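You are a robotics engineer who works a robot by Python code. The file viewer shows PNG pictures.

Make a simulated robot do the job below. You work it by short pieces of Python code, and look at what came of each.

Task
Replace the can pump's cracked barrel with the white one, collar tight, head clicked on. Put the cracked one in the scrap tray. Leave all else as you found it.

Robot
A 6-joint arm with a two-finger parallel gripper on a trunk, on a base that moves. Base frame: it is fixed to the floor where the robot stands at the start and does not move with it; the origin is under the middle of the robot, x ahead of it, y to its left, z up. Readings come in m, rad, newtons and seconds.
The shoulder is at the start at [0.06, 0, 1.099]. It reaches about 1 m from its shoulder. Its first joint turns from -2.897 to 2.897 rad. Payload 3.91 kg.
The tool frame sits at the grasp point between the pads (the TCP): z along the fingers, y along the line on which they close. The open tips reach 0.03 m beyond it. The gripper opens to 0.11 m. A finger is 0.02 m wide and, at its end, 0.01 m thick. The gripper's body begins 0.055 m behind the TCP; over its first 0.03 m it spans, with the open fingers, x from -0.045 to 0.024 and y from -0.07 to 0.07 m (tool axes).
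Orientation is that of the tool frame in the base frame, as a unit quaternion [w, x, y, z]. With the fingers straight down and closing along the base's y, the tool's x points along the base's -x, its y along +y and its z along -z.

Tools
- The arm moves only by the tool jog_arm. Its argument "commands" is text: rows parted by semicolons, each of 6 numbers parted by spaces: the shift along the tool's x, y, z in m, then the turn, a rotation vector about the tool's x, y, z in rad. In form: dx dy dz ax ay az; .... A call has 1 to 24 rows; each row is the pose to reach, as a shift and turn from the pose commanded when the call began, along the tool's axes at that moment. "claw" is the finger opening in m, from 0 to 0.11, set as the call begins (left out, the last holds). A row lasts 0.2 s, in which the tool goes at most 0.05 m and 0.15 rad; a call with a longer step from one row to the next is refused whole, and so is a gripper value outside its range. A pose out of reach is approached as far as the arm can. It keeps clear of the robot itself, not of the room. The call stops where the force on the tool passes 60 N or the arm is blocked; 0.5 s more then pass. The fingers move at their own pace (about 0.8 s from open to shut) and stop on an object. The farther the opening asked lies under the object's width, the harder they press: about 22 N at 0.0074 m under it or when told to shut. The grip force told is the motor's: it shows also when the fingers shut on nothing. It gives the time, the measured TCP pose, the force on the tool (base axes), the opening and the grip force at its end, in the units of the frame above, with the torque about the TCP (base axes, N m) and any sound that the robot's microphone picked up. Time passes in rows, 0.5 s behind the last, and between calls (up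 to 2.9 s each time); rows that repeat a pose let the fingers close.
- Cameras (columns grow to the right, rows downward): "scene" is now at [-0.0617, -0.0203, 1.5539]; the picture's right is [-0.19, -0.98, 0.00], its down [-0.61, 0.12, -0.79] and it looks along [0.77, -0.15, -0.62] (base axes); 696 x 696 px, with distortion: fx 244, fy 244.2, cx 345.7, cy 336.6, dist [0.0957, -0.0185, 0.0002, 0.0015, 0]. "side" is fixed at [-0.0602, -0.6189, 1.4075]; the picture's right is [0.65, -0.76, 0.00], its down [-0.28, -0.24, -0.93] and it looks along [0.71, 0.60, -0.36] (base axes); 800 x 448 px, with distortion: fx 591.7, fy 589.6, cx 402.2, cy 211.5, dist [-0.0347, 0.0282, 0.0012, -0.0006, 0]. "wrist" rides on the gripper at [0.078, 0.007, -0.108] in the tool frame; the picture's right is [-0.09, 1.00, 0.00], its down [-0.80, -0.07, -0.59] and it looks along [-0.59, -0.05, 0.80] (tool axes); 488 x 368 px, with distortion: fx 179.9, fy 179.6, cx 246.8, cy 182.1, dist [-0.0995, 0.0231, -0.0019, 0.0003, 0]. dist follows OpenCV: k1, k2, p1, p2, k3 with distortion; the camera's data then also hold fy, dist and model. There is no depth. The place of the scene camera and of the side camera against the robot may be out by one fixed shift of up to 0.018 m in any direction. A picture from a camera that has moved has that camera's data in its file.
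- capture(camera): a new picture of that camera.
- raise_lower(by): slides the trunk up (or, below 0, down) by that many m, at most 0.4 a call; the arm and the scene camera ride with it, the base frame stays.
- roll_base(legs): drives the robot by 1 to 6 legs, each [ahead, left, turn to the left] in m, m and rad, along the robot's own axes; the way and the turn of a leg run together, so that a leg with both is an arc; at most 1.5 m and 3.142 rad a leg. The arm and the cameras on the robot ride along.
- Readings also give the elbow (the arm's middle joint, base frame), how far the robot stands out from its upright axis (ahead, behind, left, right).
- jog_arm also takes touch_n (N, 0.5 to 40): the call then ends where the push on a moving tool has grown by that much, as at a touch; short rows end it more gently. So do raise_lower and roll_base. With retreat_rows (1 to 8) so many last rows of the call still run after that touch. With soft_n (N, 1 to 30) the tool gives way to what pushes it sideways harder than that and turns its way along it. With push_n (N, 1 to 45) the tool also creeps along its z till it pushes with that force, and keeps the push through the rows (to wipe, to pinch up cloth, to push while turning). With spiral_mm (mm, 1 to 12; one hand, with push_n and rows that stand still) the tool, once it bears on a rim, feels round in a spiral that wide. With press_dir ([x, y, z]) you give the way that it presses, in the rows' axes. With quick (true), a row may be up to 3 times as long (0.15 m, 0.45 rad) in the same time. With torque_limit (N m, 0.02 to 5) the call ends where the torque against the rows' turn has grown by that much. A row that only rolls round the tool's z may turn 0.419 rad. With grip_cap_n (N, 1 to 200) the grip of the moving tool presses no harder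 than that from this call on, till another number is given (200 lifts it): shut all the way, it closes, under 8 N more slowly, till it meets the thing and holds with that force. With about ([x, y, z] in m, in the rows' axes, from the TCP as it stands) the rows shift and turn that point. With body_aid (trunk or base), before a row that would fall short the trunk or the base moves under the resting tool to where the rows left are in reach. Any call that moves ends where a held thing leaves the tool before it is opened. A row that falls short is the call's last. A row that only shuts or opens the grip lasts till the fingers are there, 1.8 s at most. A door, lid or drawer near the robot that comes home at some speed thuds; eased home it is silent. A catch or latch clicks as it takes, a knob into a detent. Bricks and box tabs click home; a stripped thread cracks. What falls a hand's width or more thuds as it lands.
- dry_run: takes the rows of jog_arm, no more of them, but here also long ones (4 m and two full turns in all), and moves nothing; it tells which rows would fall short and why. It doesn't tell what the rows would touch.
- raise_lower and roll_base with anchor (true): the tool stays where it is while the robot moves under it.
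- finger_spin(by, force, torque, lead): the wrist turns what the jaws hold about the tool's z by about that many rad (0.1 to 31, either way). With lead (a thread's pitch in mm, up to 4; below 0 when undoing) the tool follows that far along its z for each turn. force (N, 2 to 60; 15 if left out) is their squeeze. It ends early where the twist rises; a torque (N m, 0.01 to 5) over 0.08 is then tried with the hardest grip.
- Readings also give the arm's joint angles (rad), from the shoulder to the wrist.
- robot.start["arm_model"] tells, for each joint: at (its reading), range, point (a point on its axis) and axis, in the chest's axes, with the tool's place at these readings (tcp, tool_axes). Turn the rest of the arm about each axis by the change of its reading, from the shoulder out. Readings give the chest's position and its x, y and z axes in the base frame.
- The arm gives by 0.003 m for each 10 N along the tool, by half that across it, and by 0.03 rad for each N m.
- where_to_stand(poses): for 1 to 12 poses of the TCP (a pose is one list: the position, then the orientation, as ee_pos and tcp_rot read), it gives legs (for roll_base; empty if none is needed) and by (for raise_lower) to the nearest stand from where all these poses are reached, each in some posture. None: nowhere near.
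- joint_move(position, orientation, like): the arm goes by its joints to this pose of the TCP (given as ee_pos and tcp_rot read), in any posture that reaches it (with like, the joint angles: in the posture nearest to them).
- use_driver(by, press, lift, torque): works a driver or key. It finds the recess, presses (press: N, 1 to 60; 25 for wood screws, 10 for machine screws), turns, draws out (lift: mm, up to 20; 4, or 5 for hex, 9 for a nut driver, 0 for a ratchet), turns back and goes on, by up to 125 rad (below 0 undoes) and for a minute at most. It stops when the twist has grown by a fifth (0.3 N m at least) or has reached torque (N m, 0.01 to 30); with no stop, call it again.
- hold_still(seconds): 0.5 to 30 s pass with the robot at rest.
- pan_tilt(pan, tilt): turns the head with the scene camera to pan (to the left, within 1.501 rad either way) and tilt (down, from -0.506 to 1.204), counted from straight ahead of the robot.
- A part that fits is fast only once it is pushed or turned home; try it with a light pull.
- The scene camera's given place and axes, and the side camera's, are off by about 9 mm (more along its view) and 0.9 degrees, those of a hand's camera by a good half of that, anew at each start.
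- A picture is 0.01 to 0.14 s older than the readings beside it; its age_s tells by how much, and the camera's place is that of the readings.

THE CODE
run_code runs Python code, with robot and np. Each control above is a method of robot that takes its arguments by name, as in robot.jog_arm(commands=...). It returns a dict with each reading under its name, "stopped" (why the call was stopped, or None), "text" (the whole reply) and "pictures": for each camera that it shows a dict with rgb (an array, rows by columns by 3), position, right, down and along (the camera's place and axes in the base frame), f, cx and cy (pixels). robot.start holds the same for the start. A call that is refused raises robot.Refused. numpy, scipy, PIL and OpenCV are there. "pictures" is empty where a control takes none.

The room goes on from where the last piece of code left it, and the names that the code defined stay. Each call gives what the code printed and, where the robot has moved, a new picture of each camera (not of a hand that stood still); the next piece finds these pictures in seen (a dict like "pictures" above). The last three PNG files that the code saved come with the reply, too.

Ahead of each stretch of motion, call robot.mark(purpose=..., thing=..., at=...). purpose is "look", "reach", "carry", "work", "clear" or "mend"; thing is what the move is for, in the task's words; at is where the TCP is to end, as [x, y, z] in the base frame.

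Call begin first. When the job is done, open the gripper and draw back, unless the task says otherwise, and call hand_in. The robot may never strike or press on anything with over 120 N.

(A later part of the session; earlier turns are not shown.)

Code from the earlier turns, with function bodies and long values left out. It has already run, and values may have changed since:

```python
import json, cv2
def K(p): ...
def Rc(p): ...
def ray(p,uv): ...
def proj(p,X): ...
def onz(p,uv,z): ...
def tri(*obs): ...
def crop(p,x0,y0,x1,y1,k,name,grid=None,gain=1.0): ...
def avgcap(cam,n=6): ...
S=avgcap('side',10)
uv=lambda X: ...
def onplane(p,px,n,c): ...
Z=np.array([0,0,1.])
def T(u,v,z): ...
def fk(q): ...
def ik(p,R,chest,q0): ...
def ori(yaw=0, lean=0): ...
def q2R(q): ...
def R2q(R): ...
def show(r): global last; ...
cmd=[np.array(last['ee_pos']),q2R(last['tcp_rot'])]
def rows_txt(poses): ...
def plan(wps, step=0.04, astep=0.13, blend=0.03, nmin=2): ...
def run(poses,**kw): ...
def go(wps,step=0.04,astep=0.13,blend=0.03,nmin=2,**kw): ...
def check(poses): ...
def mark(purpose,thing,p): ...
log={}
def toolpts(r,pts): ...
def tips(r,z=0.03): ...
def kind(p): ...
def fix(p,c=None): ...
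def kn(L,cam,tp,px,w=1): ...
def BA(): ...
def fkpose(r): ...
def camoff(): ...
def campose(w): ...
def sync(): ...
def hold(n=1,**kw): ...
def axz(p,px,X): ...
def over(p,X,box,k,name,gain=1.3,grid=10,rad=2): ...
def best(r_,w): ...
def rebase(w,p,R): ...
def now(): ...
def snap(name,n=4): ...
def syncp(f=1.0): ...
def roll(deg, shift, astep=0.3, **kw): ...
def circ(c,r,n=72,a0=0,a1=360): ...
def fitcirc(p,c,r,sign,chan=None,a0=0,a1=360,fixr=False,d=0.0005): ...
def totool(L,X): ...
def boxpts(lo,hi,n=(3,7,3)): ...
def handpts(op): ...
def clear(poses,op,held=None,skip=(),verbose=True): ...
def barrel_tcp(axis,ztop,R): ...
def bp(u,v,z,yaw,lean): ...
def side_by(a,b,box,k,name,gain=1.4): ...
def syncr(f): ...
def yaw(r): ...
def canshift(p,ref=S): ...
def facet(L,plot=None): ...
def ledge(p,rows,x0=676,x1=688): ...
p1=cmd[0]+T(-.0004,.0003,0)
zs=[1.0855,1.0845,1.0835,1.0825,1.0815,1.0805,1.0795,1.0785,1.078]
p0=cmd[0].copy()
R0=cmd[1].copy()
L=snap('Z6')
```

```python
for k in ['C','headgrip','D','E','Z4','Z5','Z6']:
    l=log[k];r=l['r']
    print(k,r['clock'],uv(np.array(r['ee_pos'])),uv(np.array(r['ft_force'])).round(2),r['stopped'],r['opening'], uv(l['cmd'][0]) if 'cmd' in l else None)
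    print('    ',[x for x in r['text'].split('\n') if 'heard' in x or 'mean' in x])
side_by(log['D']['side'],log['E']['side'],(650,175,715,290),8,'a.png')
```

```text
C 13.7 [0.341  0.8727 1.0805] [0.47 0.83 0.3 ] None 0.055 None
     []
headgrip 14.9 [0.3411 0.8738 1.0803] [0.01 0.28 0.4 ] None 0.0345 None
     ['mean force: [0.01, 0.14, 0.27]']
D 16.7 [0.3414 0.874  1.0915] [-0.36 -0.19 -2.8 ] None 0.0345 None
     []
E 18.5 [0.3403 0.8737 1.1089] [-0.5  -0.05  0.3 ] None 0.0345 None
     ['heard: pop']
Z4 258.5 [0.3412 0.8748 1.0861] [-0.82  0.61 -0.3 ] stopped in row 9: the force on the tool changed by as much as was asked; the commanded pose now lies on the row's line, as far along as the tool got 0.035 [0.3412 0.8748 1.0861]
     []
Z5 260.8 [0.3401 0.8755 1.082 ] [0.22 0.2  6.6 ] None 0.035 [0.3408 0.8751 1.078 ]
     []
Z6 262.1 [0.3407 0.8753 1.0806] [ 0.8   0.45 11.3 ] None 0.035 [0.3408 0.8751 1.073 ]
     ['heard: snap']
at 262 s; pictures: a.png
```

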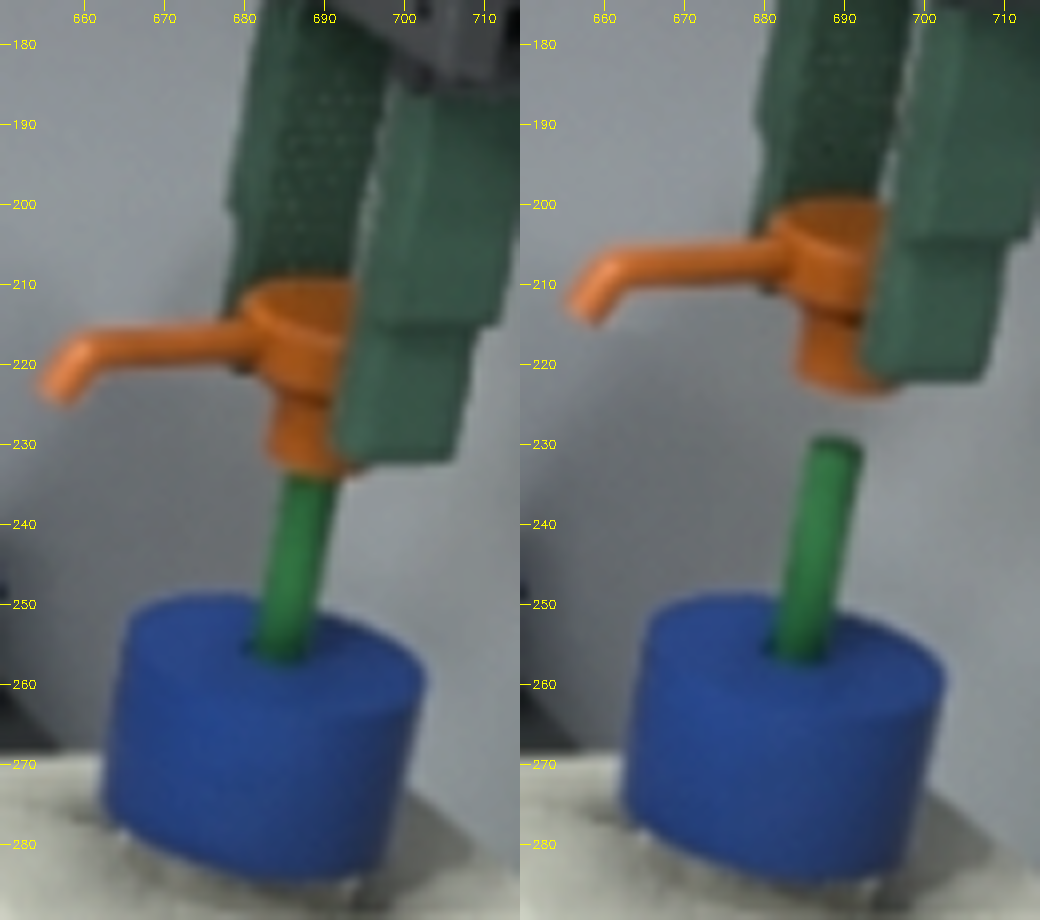

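```python
R0=cmd[1].copy()
mark('work','pump head',T(.3410,.8742,1.0915))
p0=cmd[0].copy();p1=T(.3410,.8742,1.0922)
fr=[.15,.32,.5,.66,.8,.9,.96,1.0]
r=run([(p0+(p1-p0)*f,R0) for f in fr])
L=snap('Z7')
side_by(L['side'],log['D']['side'],(650,185,715,290),9,'a.png')
print(canshift(L['side']))
```

```text
t 264.1 stop None | uvz [0.3428 0.8753 1.094 ] x [-0.007 -1.     0.   ] z [ 0.  0. -1.] | F [ 0.7 -0.7 -2.3] M [-0.01  0.01 -0.03] | open 0.035 22.1 | q [0.719, 0.866, 0.0, 0.667, 0.0, 1.607, 0.11] chest z 1.0191
   > joints allow a turn about the tool's z of: [2.793, -2.967]
   > heard: pop
   err mm [1.8 1.1 1.8] rad [-0.001   0.0026 -0.0026]
Z7 est [0.3421 0.8747 1.0936] x [-0.0071 -1.      0.    ] z [ 0.  0. -1.] cmd [0.341  0.8742 1.0922]
[(-0.17, -0.04), (-0.18, -0.07), (-0.13, 0.05)]
at 264 s; pictures: scene, wrist, side, a.png
```

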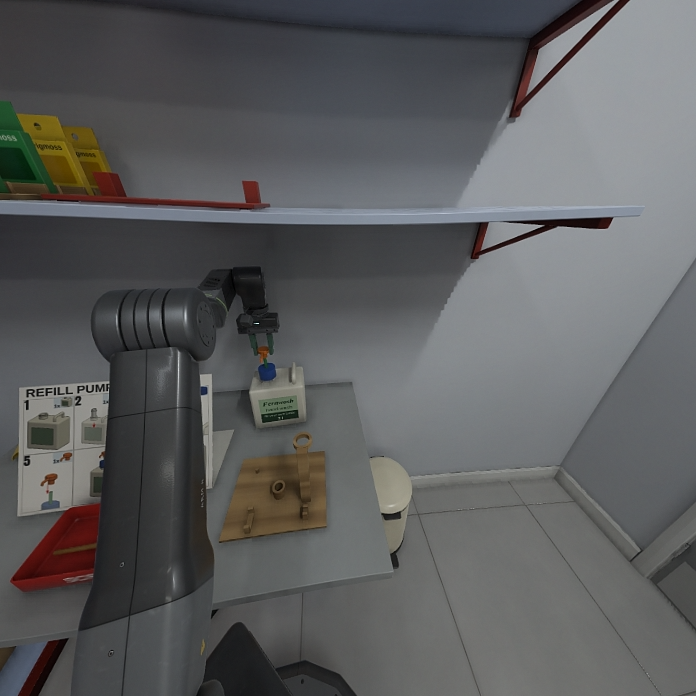

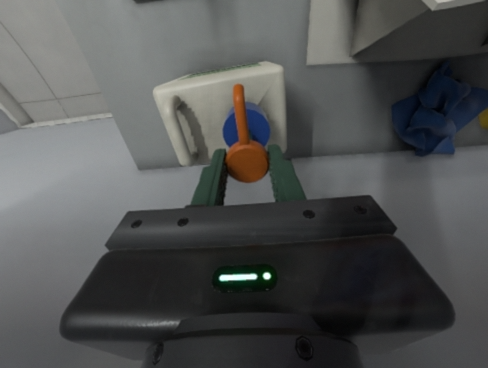

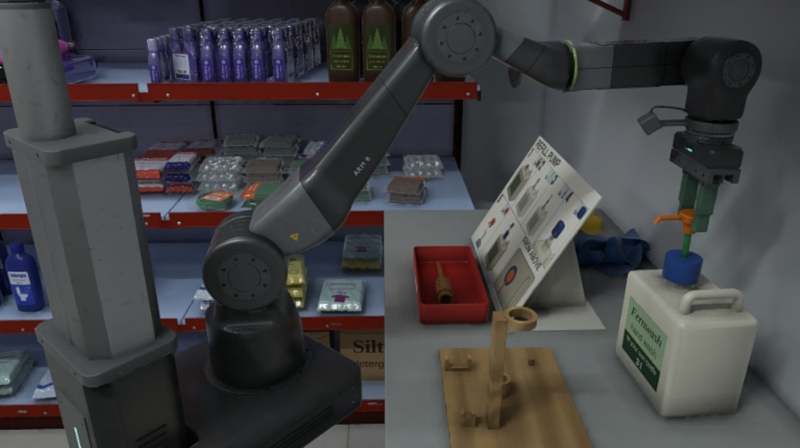

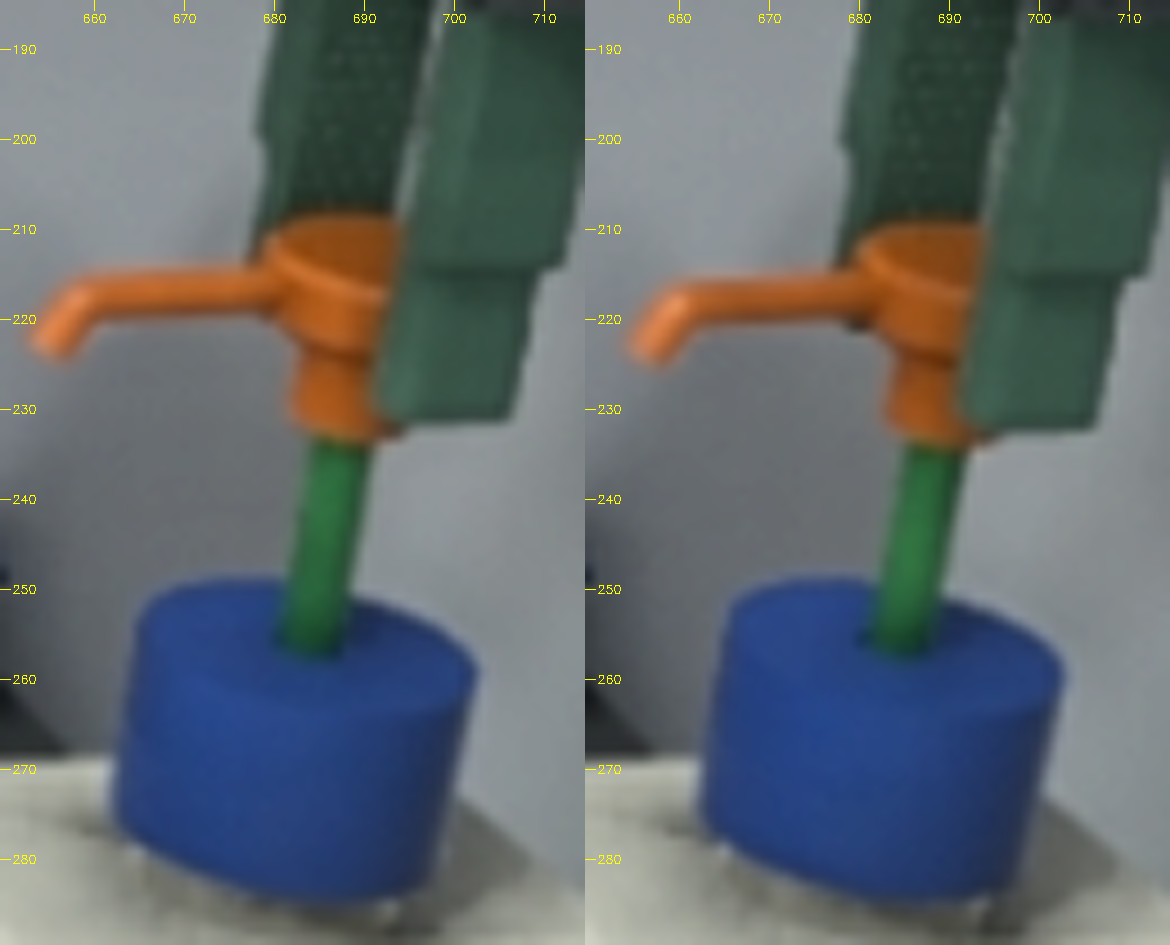

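```python
r=robot.hold_still(seconds=0.5);show(r)
for k in ['Z1','Z2','Z3','Z4','Z5','Z6','Z7']:
    l=log[k];r=l['r']
    print(k,r['clock'],uv(np.array(r['ee_pos'])),uv(np.array(r['ft_force'])).round(2),r['chest position'], uv(l['cmd'][0]) if 'cmd' in l else None)
side_by(log['R']['side'],log['E']['side'],(650,185,715,295),8,'a.png')
side_by(log['Z3']['side'],log['Z4']['side'],(650,185,715,295),8,'b.png')
```

```text
t 264.6 stop None | uvz [0.3429 0.8753 1.0938] x [-0.007 -1.     0.   ] z [ 0.  0. -1.] | F [-0.8 -0.3 -0.2] M [ 0.02  0.02 -0.03] | open 0.035 21.7 | q [0.719, 0.867, 0.0, 0.665, 0.0, 1.607, 0.11] chest z 1.019
   > mean force: [-0.1, 0.31, -0.56]
Z1 249.2 [0.3519 0.6556 0.8808] [ 0.24  0.62 -0.2 ] [0.328, 0.063, 1.0199] [0.3538 0.6564 0.88  ]
Z2 251.5 [0.3523 0.6579 0.8479] [ 0.19 -0.36  3.4 ] [0.3279, 0.0631, 1.02] [0.3534 0.6559 0.8478]
Z3 256.1 [0.3416 0.8743 1.0982] [-0.1   0.85 -0.2 ] [0.3284, 0.0625, 1.0199] [0.3403 0.8737 1.099 ]
Z4 258.5 [0.3412 0.8748 1.0861] [-0.82  0.61 -0.3 ] [0.3286, 0.0623, 1.0184] [0.3412 0.8748 1.0861]
Z5 260.8 [0.3401 0.8755 1.082 ] [0.22 0.2  6.6 ] [0.3282, 0.0627, 1.0184] [0.3408 0.8751 1.078 ]
Z6 262.1 [0.3407 0.8753 1.0806] [ 0.8   0.45 11.3 ] [0.327, 0.064, 1.0196] [0.3408 0.8751 1.073 ]
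Z7 264.1 [0.3421 0.8747 1.0936] [ 0.74 -0.68 -2.3 ] [0.3286, 0.0628, 1.0191] [0.341  0.8742 1.0922]
at 265 s; pictures: scene, wrist, side, a.png, b.png
```

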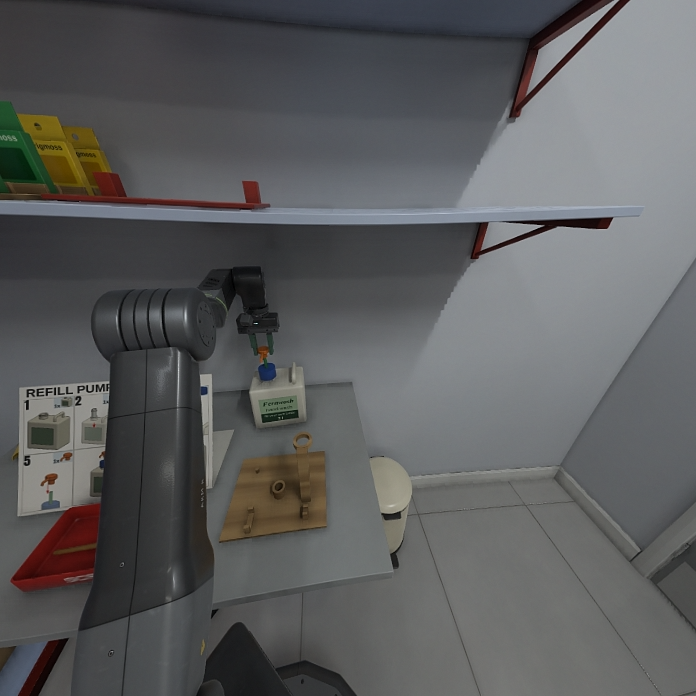

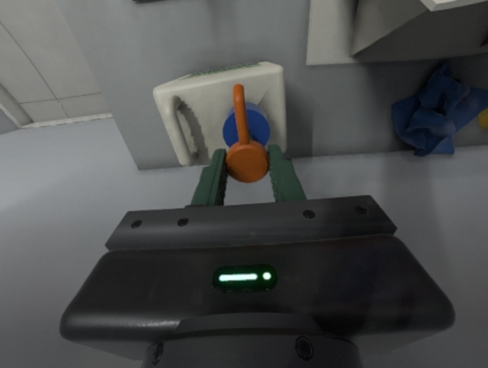

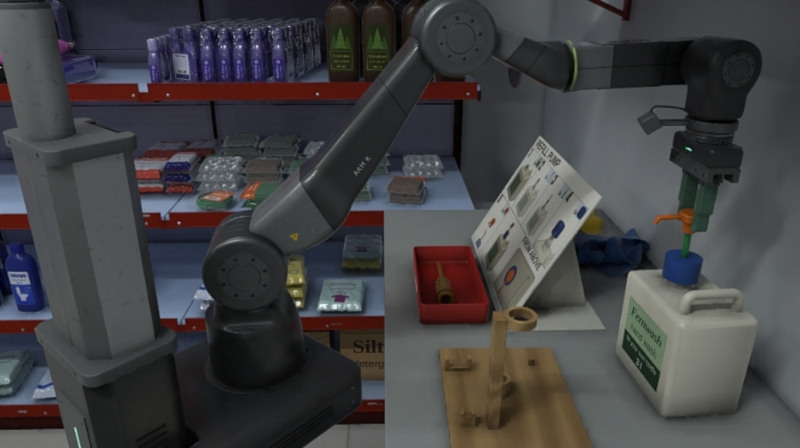

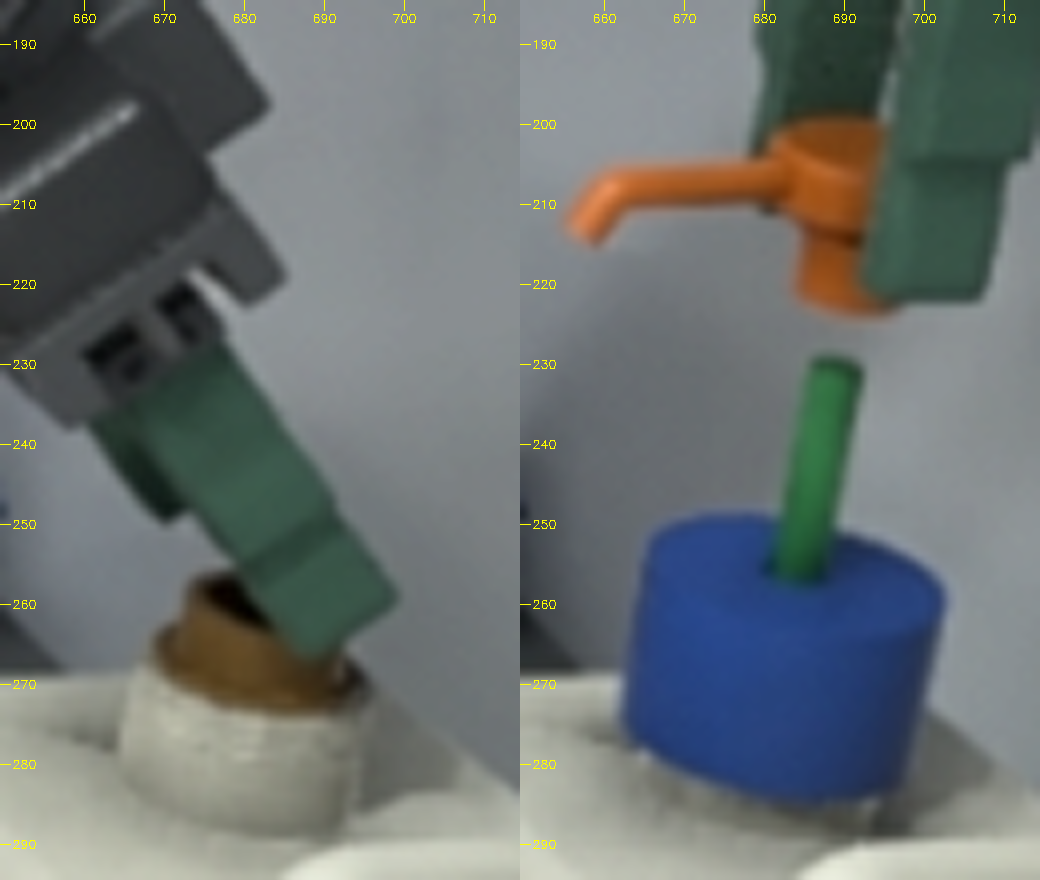

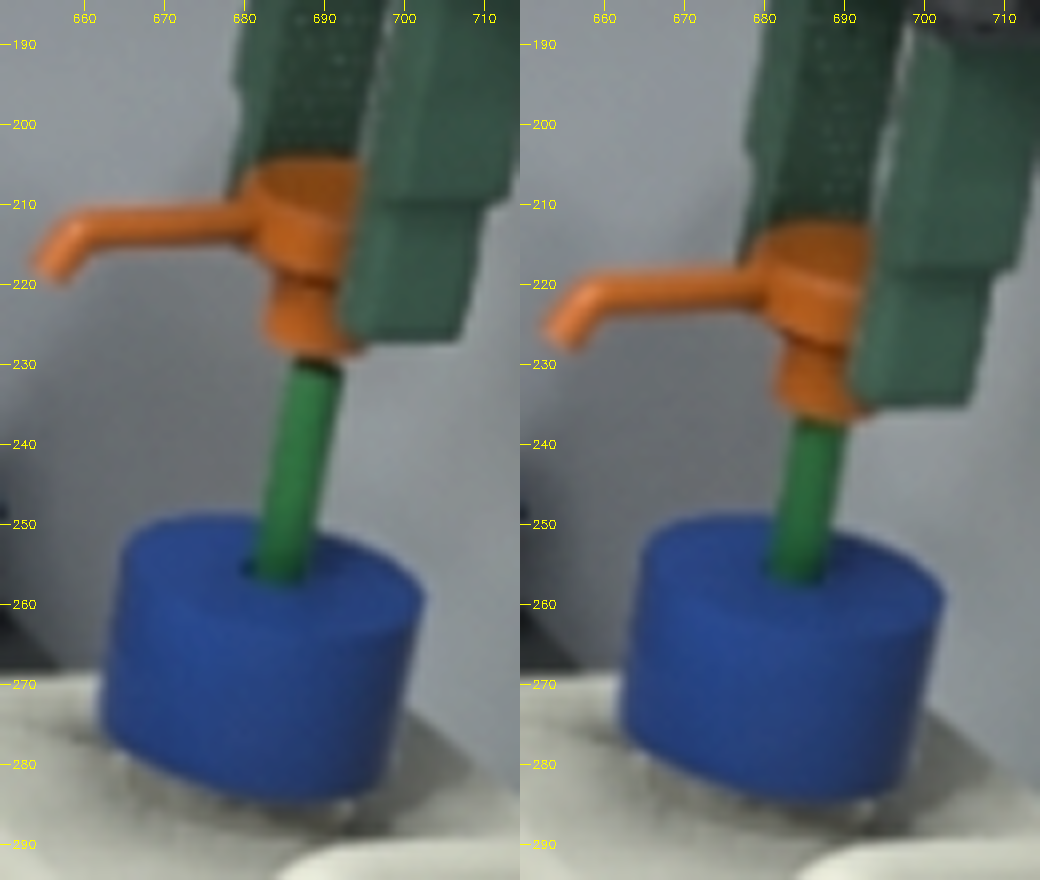

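```python
R0=cmd[1].copy()
p1=T(.3404,.8740,1.104)
mark('mend','pump head',p1)
p0=cmd[0].copy()
r=run([(p0+(p1-p0)*f,R0) for f in (.5,1.0)])
L=snap('Z8')
side_by(L['side'],log['Z3']['side'],(650,185,715,290),9,'a.png')
print(canshift(L['side']))
```

```text
t 265.3 stop None | uvz [0.34   0.8741 1.1051] x [-0.007 -1.     0.   ] z [ 0.  0. -1.] | F [ 0.8 -0.1 -0.8] M [-0.03  0.04 -0.02] | open 0.035 21.9 | q [0.721, 0.862, 0.0, 0.639, 0.0, 1.637, 0.106] chest z 1.019
   > joints allow a turn about the tool's z of: [2.793, -2.967]
   err mm [-0.4  0.1  1.1] rad [-0.001   0.0026 -0.0026]
Z8 est [0.34   0.8742 1.1055] x [-0.0071 -1.      0.    ] z [ 0.  0. -1.] cmd [0.3404 0.874  1.104 ]
[(-0.17, -0.04), (-0.17, -0.08), (-0.14, 0.05)]
at 265 s; pictures: scene, wrist, side, a.png
```

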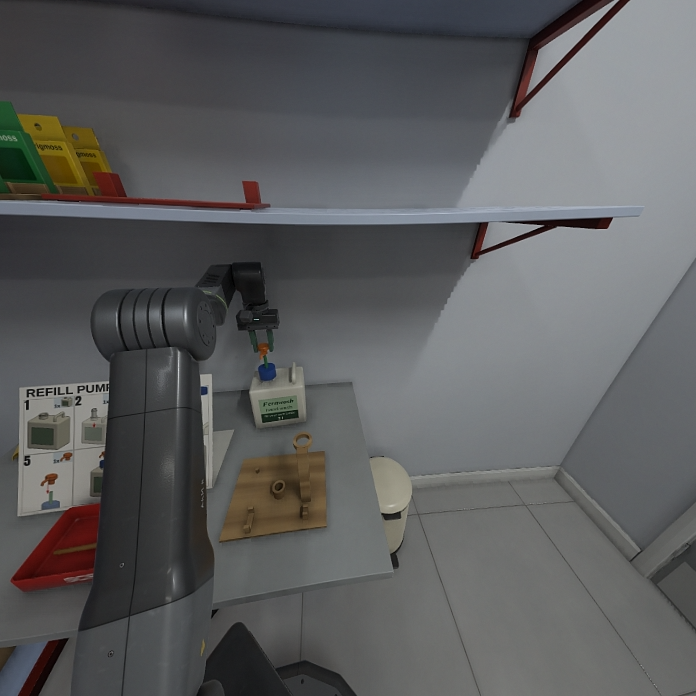

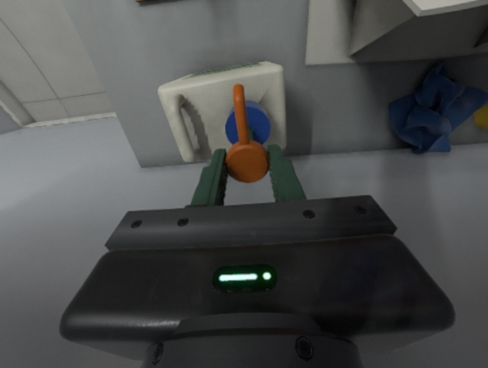

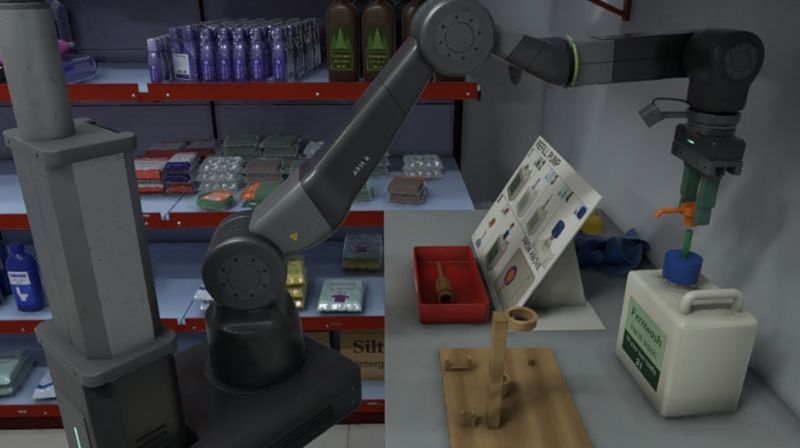

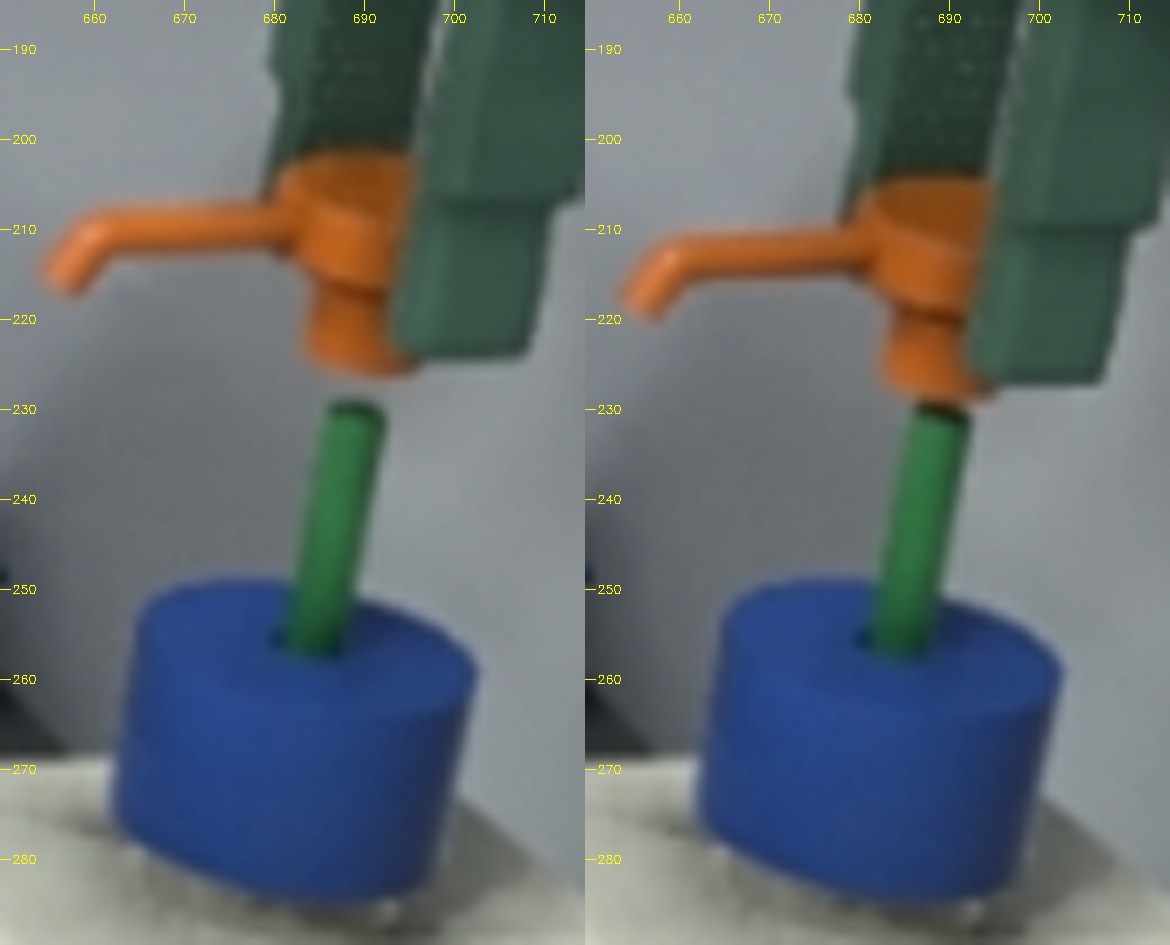

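```python
R0=cmd[1].copy()
mark('work','pump head',T(.3410,.8745,1.0805))
zs=[1.100,1.097,1.094,1.091,1.088,1.085,1.082,1.0795,1.077,1.075,1.0735,1.072]
r=run([(T(.3408,.8742,z),R0) for z in zs],touch_n=20)
L=snap('Z9')
side_by(L['side'],log['headgrip']['side'],(650,195,715,290),9,'a.png')
print(canshift(L['side']))
```

```text
t 267.9 stop None | uvz [0.3408 0.8747 1.0799] x [-0.007 -1.    -0.004] z [-0.     0.004 -1.   ] | F [-0.3  0.2 14.1] M [ 0.03 -0.02 -0.03] | open 0.035 22.4 | q [0.721, 0.873, 0.0, 0.695, -0.002, 1.569, 0.106] chest z 1.0196
   > joints allow a turn about the tool's z of: [2.793, -2.967]
   > heard: snap
   err mm [-0.   0.5  7.9] rad [-0.0055  0.0025 -0.0026]
Z9 est [0.3401 0.8747 1.0798] x [-0.0071 -1.     -0.0045] z [-0.0002  0.0045 -1.    ] cmd [0.3408 0.8742 1.072 ]
[(-0.17, -0.03), (-0.17, -0.08), (-0.16, 0.03)]
at 268 s; pictures: scene, wrist, side, a.png
```

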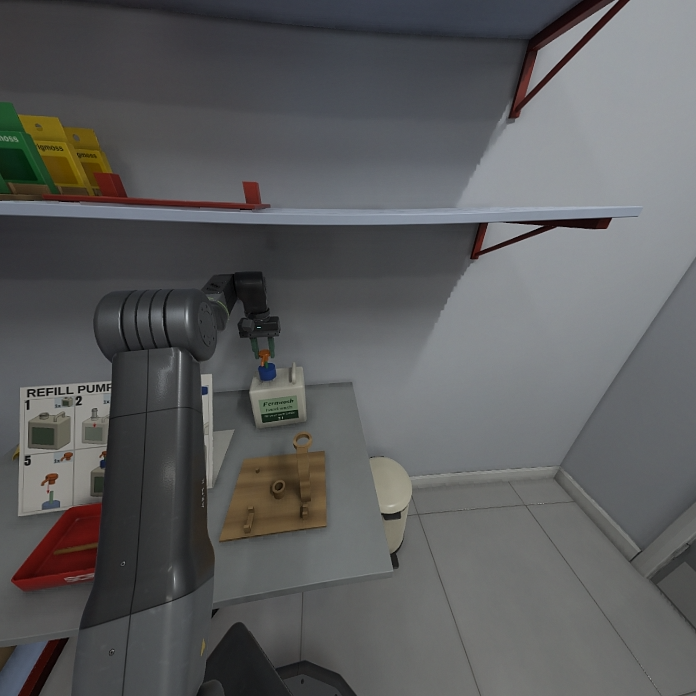

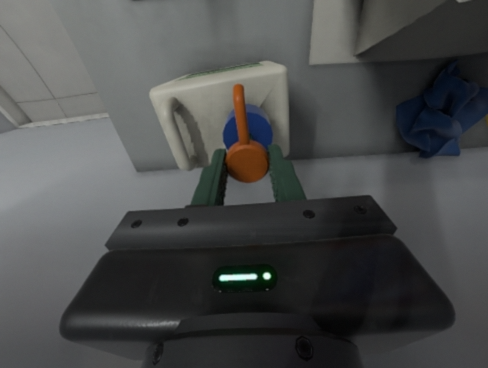

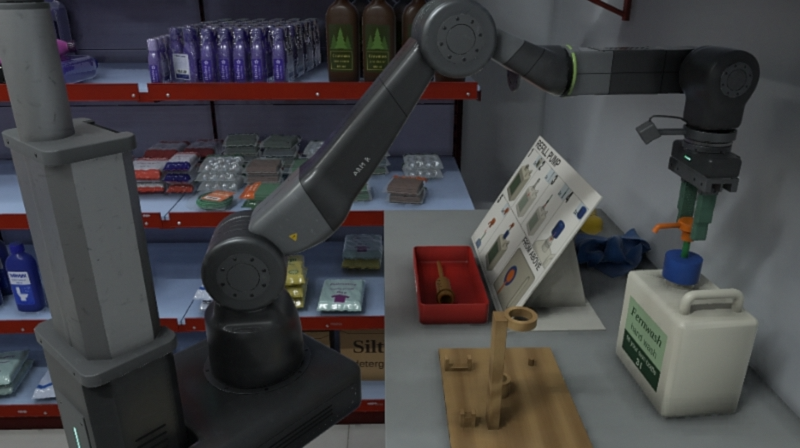

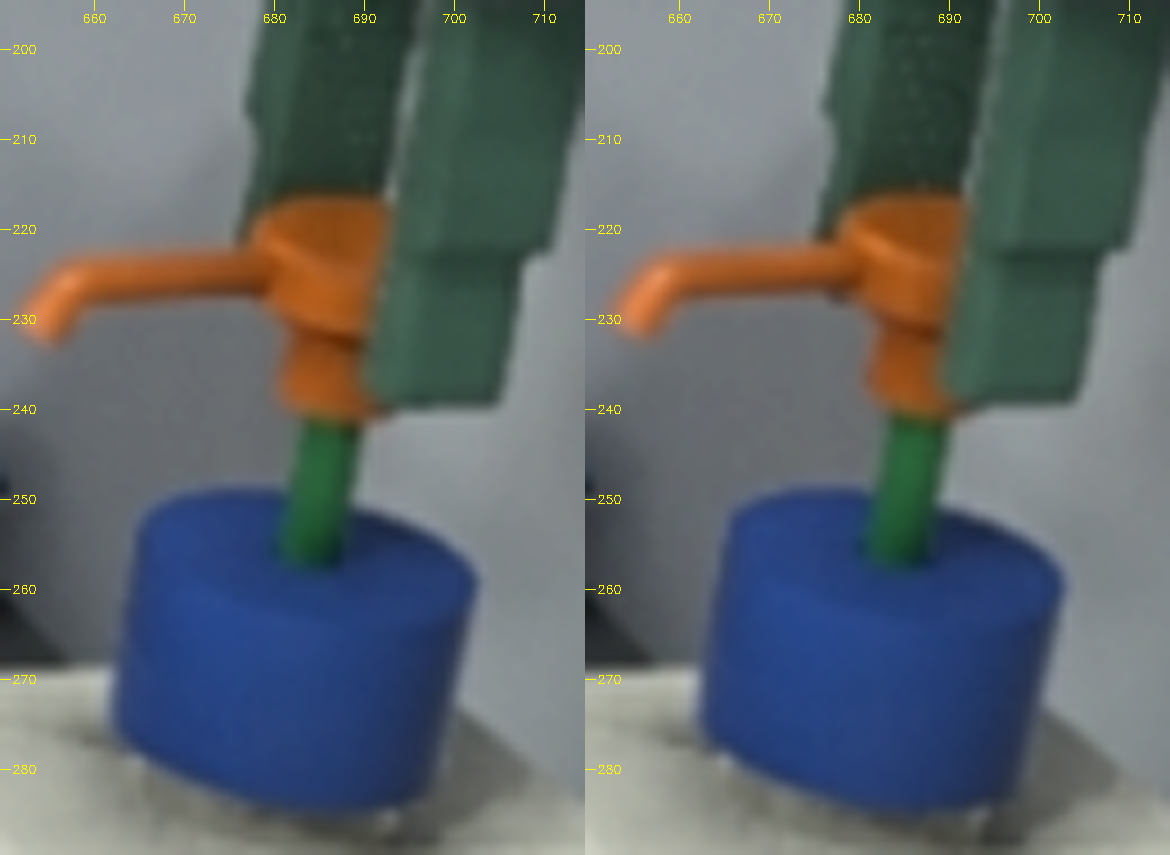

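```python
R0=cmd[1].copy()
mark('work','pump head',T(.3410,.8745,1.081))
zs=[1.075,1.078,1.080,1.0812]
r=run([(T(.3408,.8742,z),R0) for z in zs])
L=snap('Z10')
side_by(L['side'],log['headgrip']['side'],(650,195,715,290),9,'a.png')
def headshift(p,ref):
    x0,y0,x1,y1=(649,218,675,236)
    f=lambda q:(q['rgb'][...,0].astype(np.float32)-q['rgb'][...,2].astype(np.float32))
    Wm=np.array([[1,0,x0],[0,1,y0]],np.float32)
    cc,Wm=cv2.findTransformECC(np.ascontiguousarray(f(ref)[y0:y1,x0:x1]),f(p),Wm,cv2.MOTION_TRANSLATION,(3,100,1e-5),None,1)
    return round(float(Wm[0,2]-x0),2),round(float(Wm[1,2]-y0),2),round(cc,3)
for k in ['headgrip','Z5','Z6','Z9','Z10']: print(k,headshift(log[k]['side'],S))
```

```text
t 269.4 stop None | uvz [0.3407 0.874  1.0821] x [-0.007 -1.    -0.001] z [-0.002  0.001 -1.   ] | F [-0.5  0.7 -0.8] M [-0.03 -0.06 -0.01] | open 0.035 21.6 | q [0.719, 0.869, 0.0, 0.693, -0.002, 1.576, 0.108] chest z 1.0187
   > joints allow a turn about the tool's z of: [2.793, -2.967]
   err mm [-0.1 -0.2  0.9] rad [-0.0018  0.0008 -0.0026]
Z10 est [0.341  0.8744 1.0818] x [-0.0071 -1.     -0.0008] z [-0.0018  0.0008 -1.    ] cmd [0.3408 0.8742 1.0812]
headgrip (0.03, 0.04, 0.999)
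Z5 (-0.32, -1.14, 0.998)
Z6 (-0.15, 0.44, 0.997)
Z9 (-0.74, 0.57, 0.996)
Z10 (-0.78, -0.39, 0.999)
at 269 s; pictures: scene, wrist, side, a.png
```

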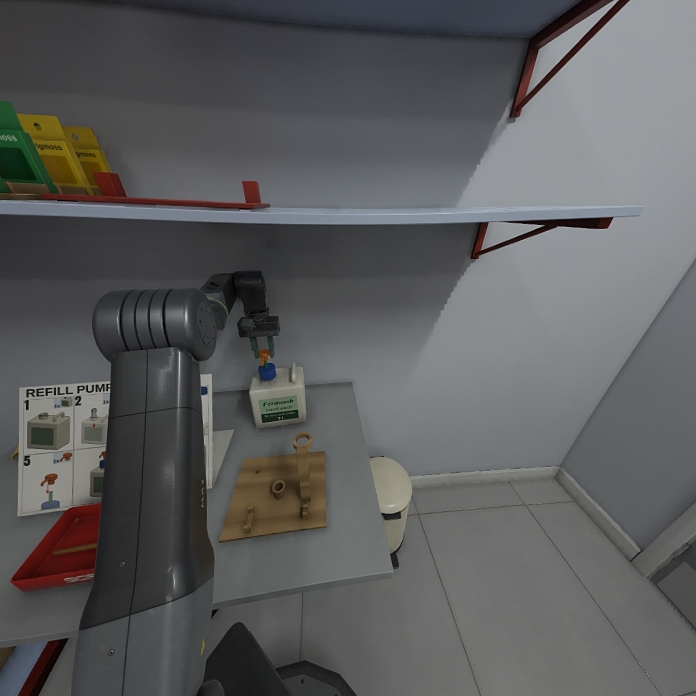

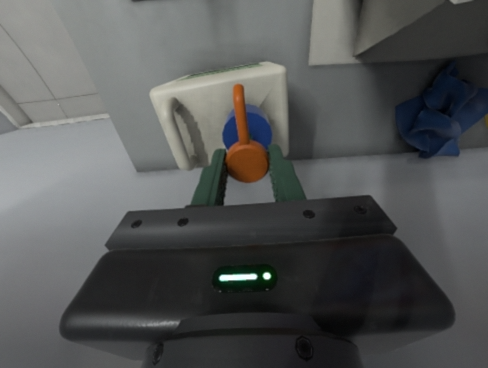

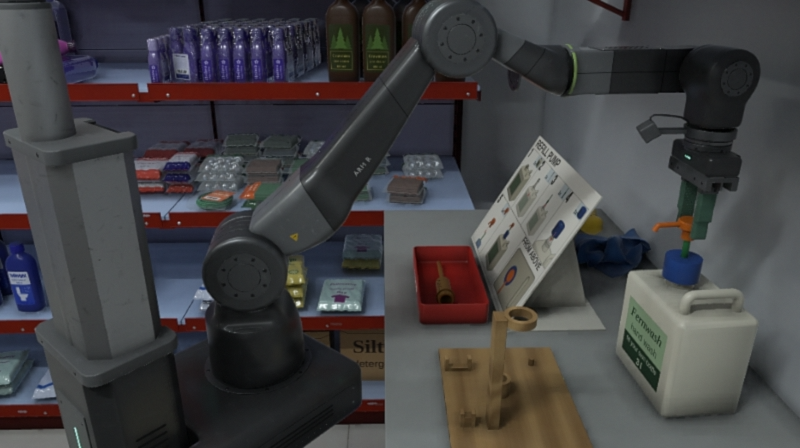

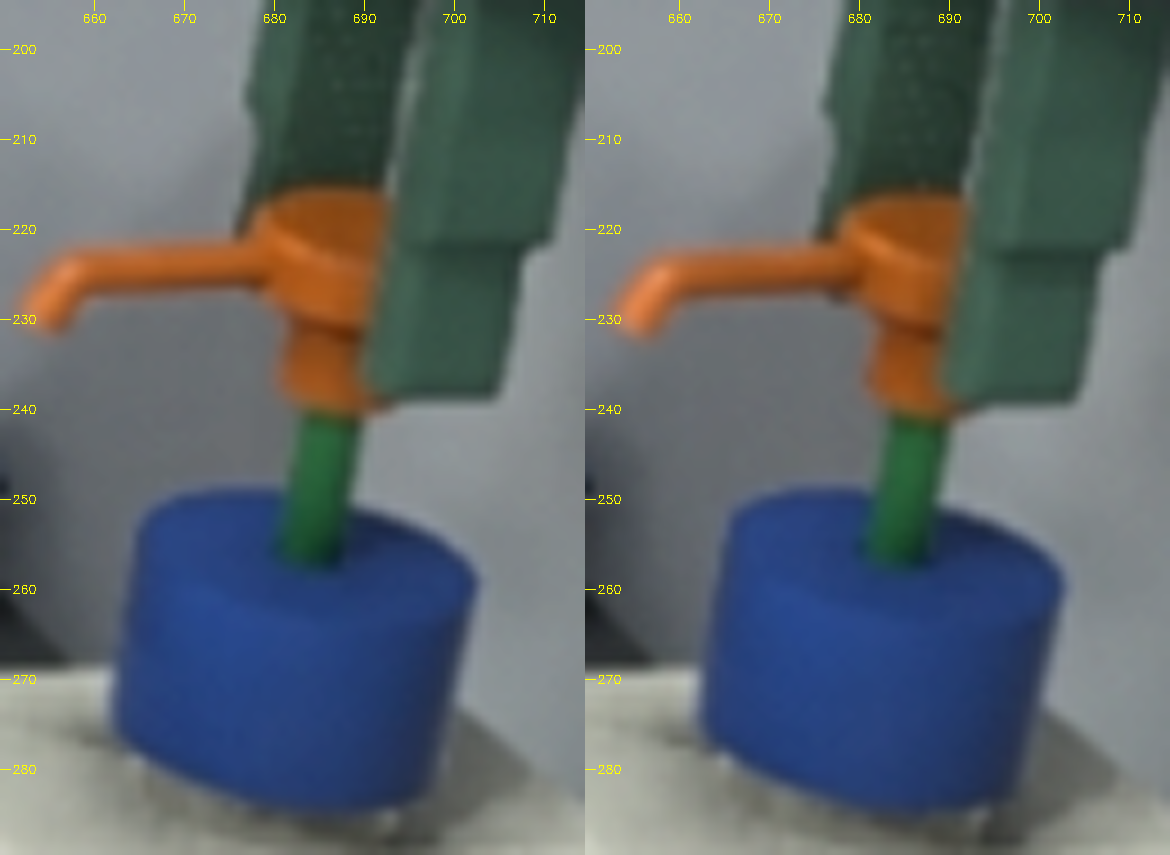

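```python
R0=cmd[1].copy()
mark('work','pump head',T(.3410,.8745,1.083))
zs=[1.082,1.0828,1.0835,1.0842]
r=run([(T(.3408,.8742,z),R0) for z in zs],touch_n=4)
L=snap('Z11')
side_by(L['side'],log['headgrip']['side'],(650,195,715,290),9,'a.png')
for k in ['Z10','Z11']: print(k,headshift(log[k]['side'],S))
```

```text
t 271.0 stop stopped in row 4: the force on the tool changed by as much as was asked; the commanded pose now lies on the row's line, as far along as the tool got | uvz [0.3407 0.8744 1.0828] x [-0.007 -1.    -0.001] z [-0.002  0.001 -1.   ] | F [-1.1 -0.  -0.6] M [-0.05 -0.06  0.  ] | open 0.035 22.2 | q [0.719, 0.869, 0.0, 0.688, -0.002, 1.581, 0.108] chest z 1.0188
   > joints allow a turn about the tool's z of: [2.793, -2.967]
   > stopped in row 4: the force on the tool changed by as much as was asked; the commanded pose now lies on the row's line, as far along as the tool got
Z11 est [0.3407 0.874  1.0833] x [-0.0071 -1.     -0.0008] z [-0.0018  0.0008 -1.    ] cmd [0.3407 0.874  1.0833]
Z10 (-0.78, -0.39, 0.999)
Z11 (-0.51, -1.68, 0.997)
at 271 s; pictures: scene, wrist, side, a.png
```

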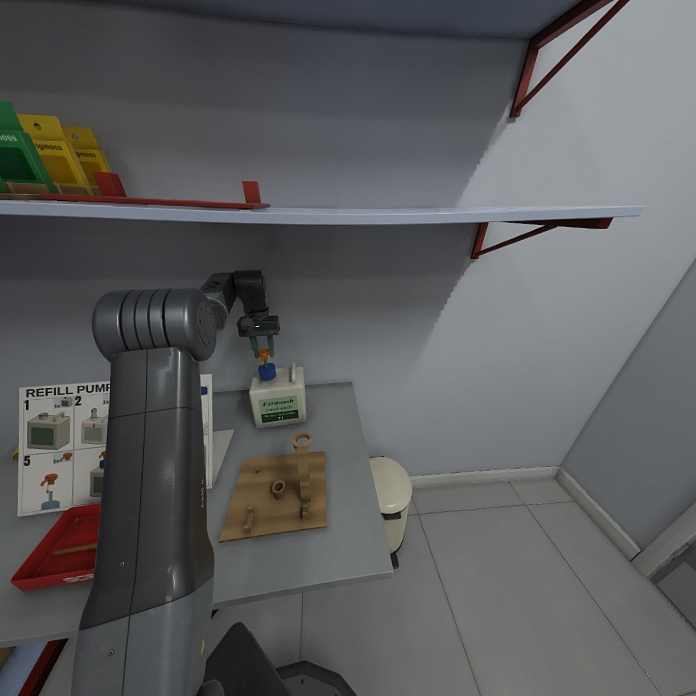

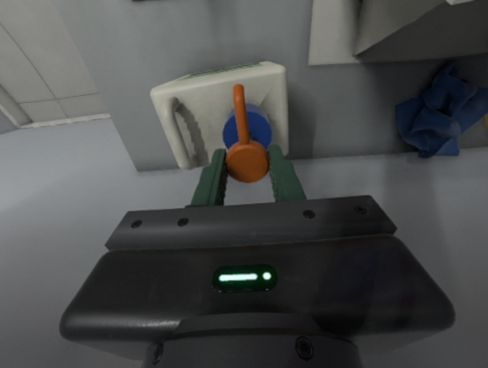

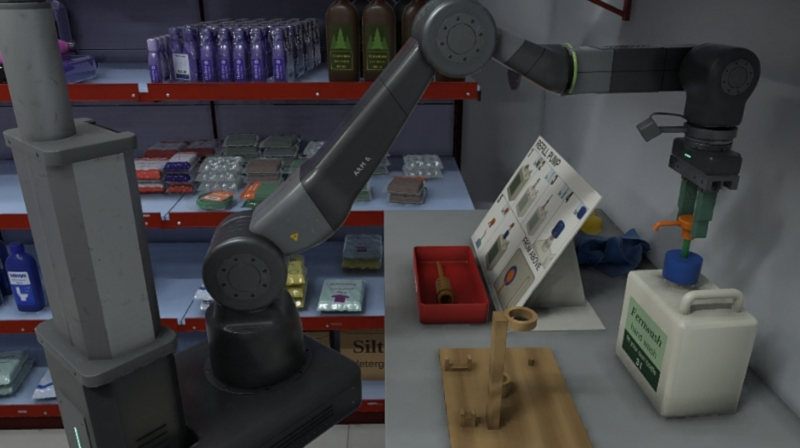

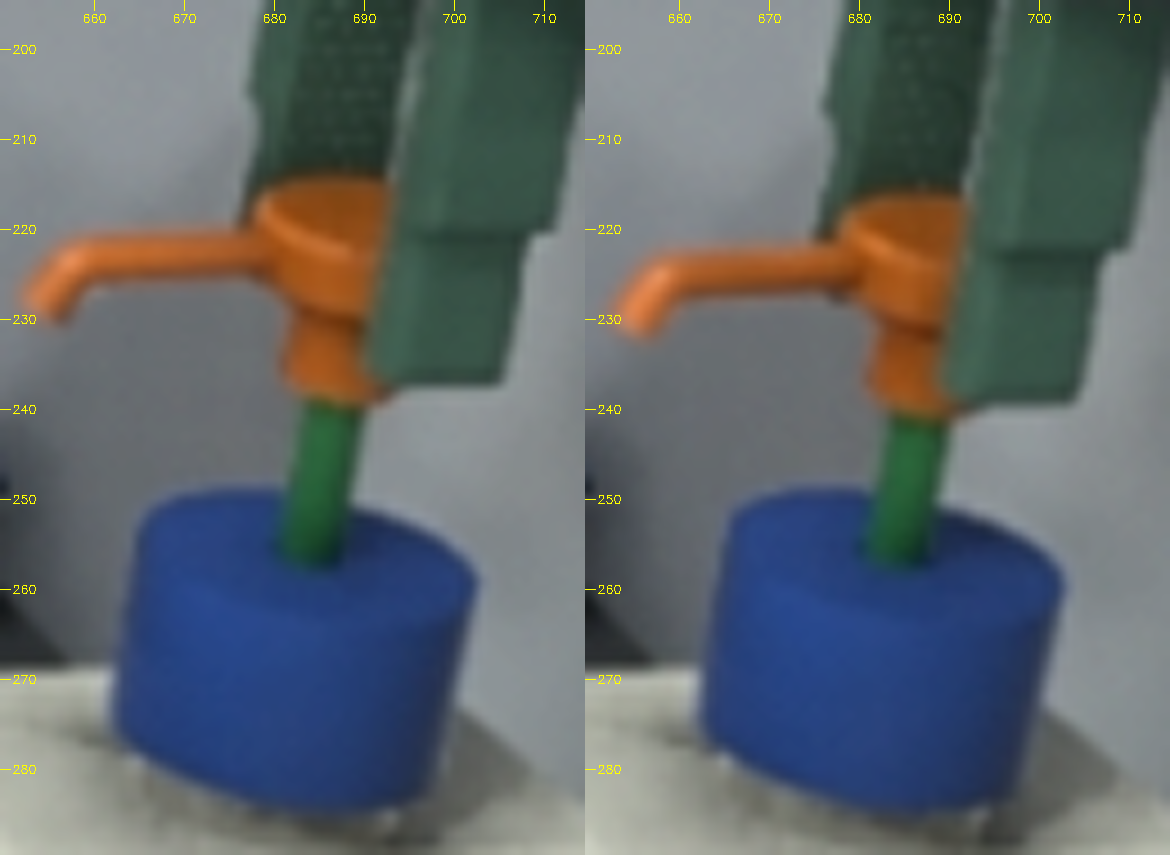

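```python
R0=cmd[1].copy();p0=cmd[0].copy()
mark('work','pump head',p0-np.array([0,0,0.003]))
r=run([(p0-np.array([0,0,d]),R0) for d in (0.002,0.004)])
L=snap('Z12')
side_by(L['side'],log['headgrip']['side'],(650,195,715,290),9,'a.png')
for k in ['Z9','Z10','Z11','Z12']: print(k,headshift(log[k]['side'],S))
```

```text
t 271.7 stop None | uvz [0.3408 0.8743 1.0809] x [-0.007 -1.    -0.001] z [-0.002  0.001 -1.   ] | F [-0.9  0.4  3. ] M [-0.02 -0.06  0.02] | open 0.035 22.0 | q [0.721, 0.871, 0.0, 0.693, -0.002, 1.574, 0.108] chest z 1.0188
   > joints allow a turn about the tool's z of: [2.793, -2.967]
   err mm [0.1 0.3 1.6] rad [0. 0. 0.]
Z12 est [0.3408 0.8748 1.0809] x [-0.0071 -1.     -0.0008] z [-0.0018  0.0008 -1.    ] cmd [0.3407 0.874  1.0793]
Z9 (-0.74, 0.57, 0.996)
Z10 (-0.78, -0.39, 0.999)
Z11 (-0.51, -1.68, 0.997)
Z12 (-0.53, 0.22, 0.999)
at 272 s; pictures: scene, wrist, side, a.png
```

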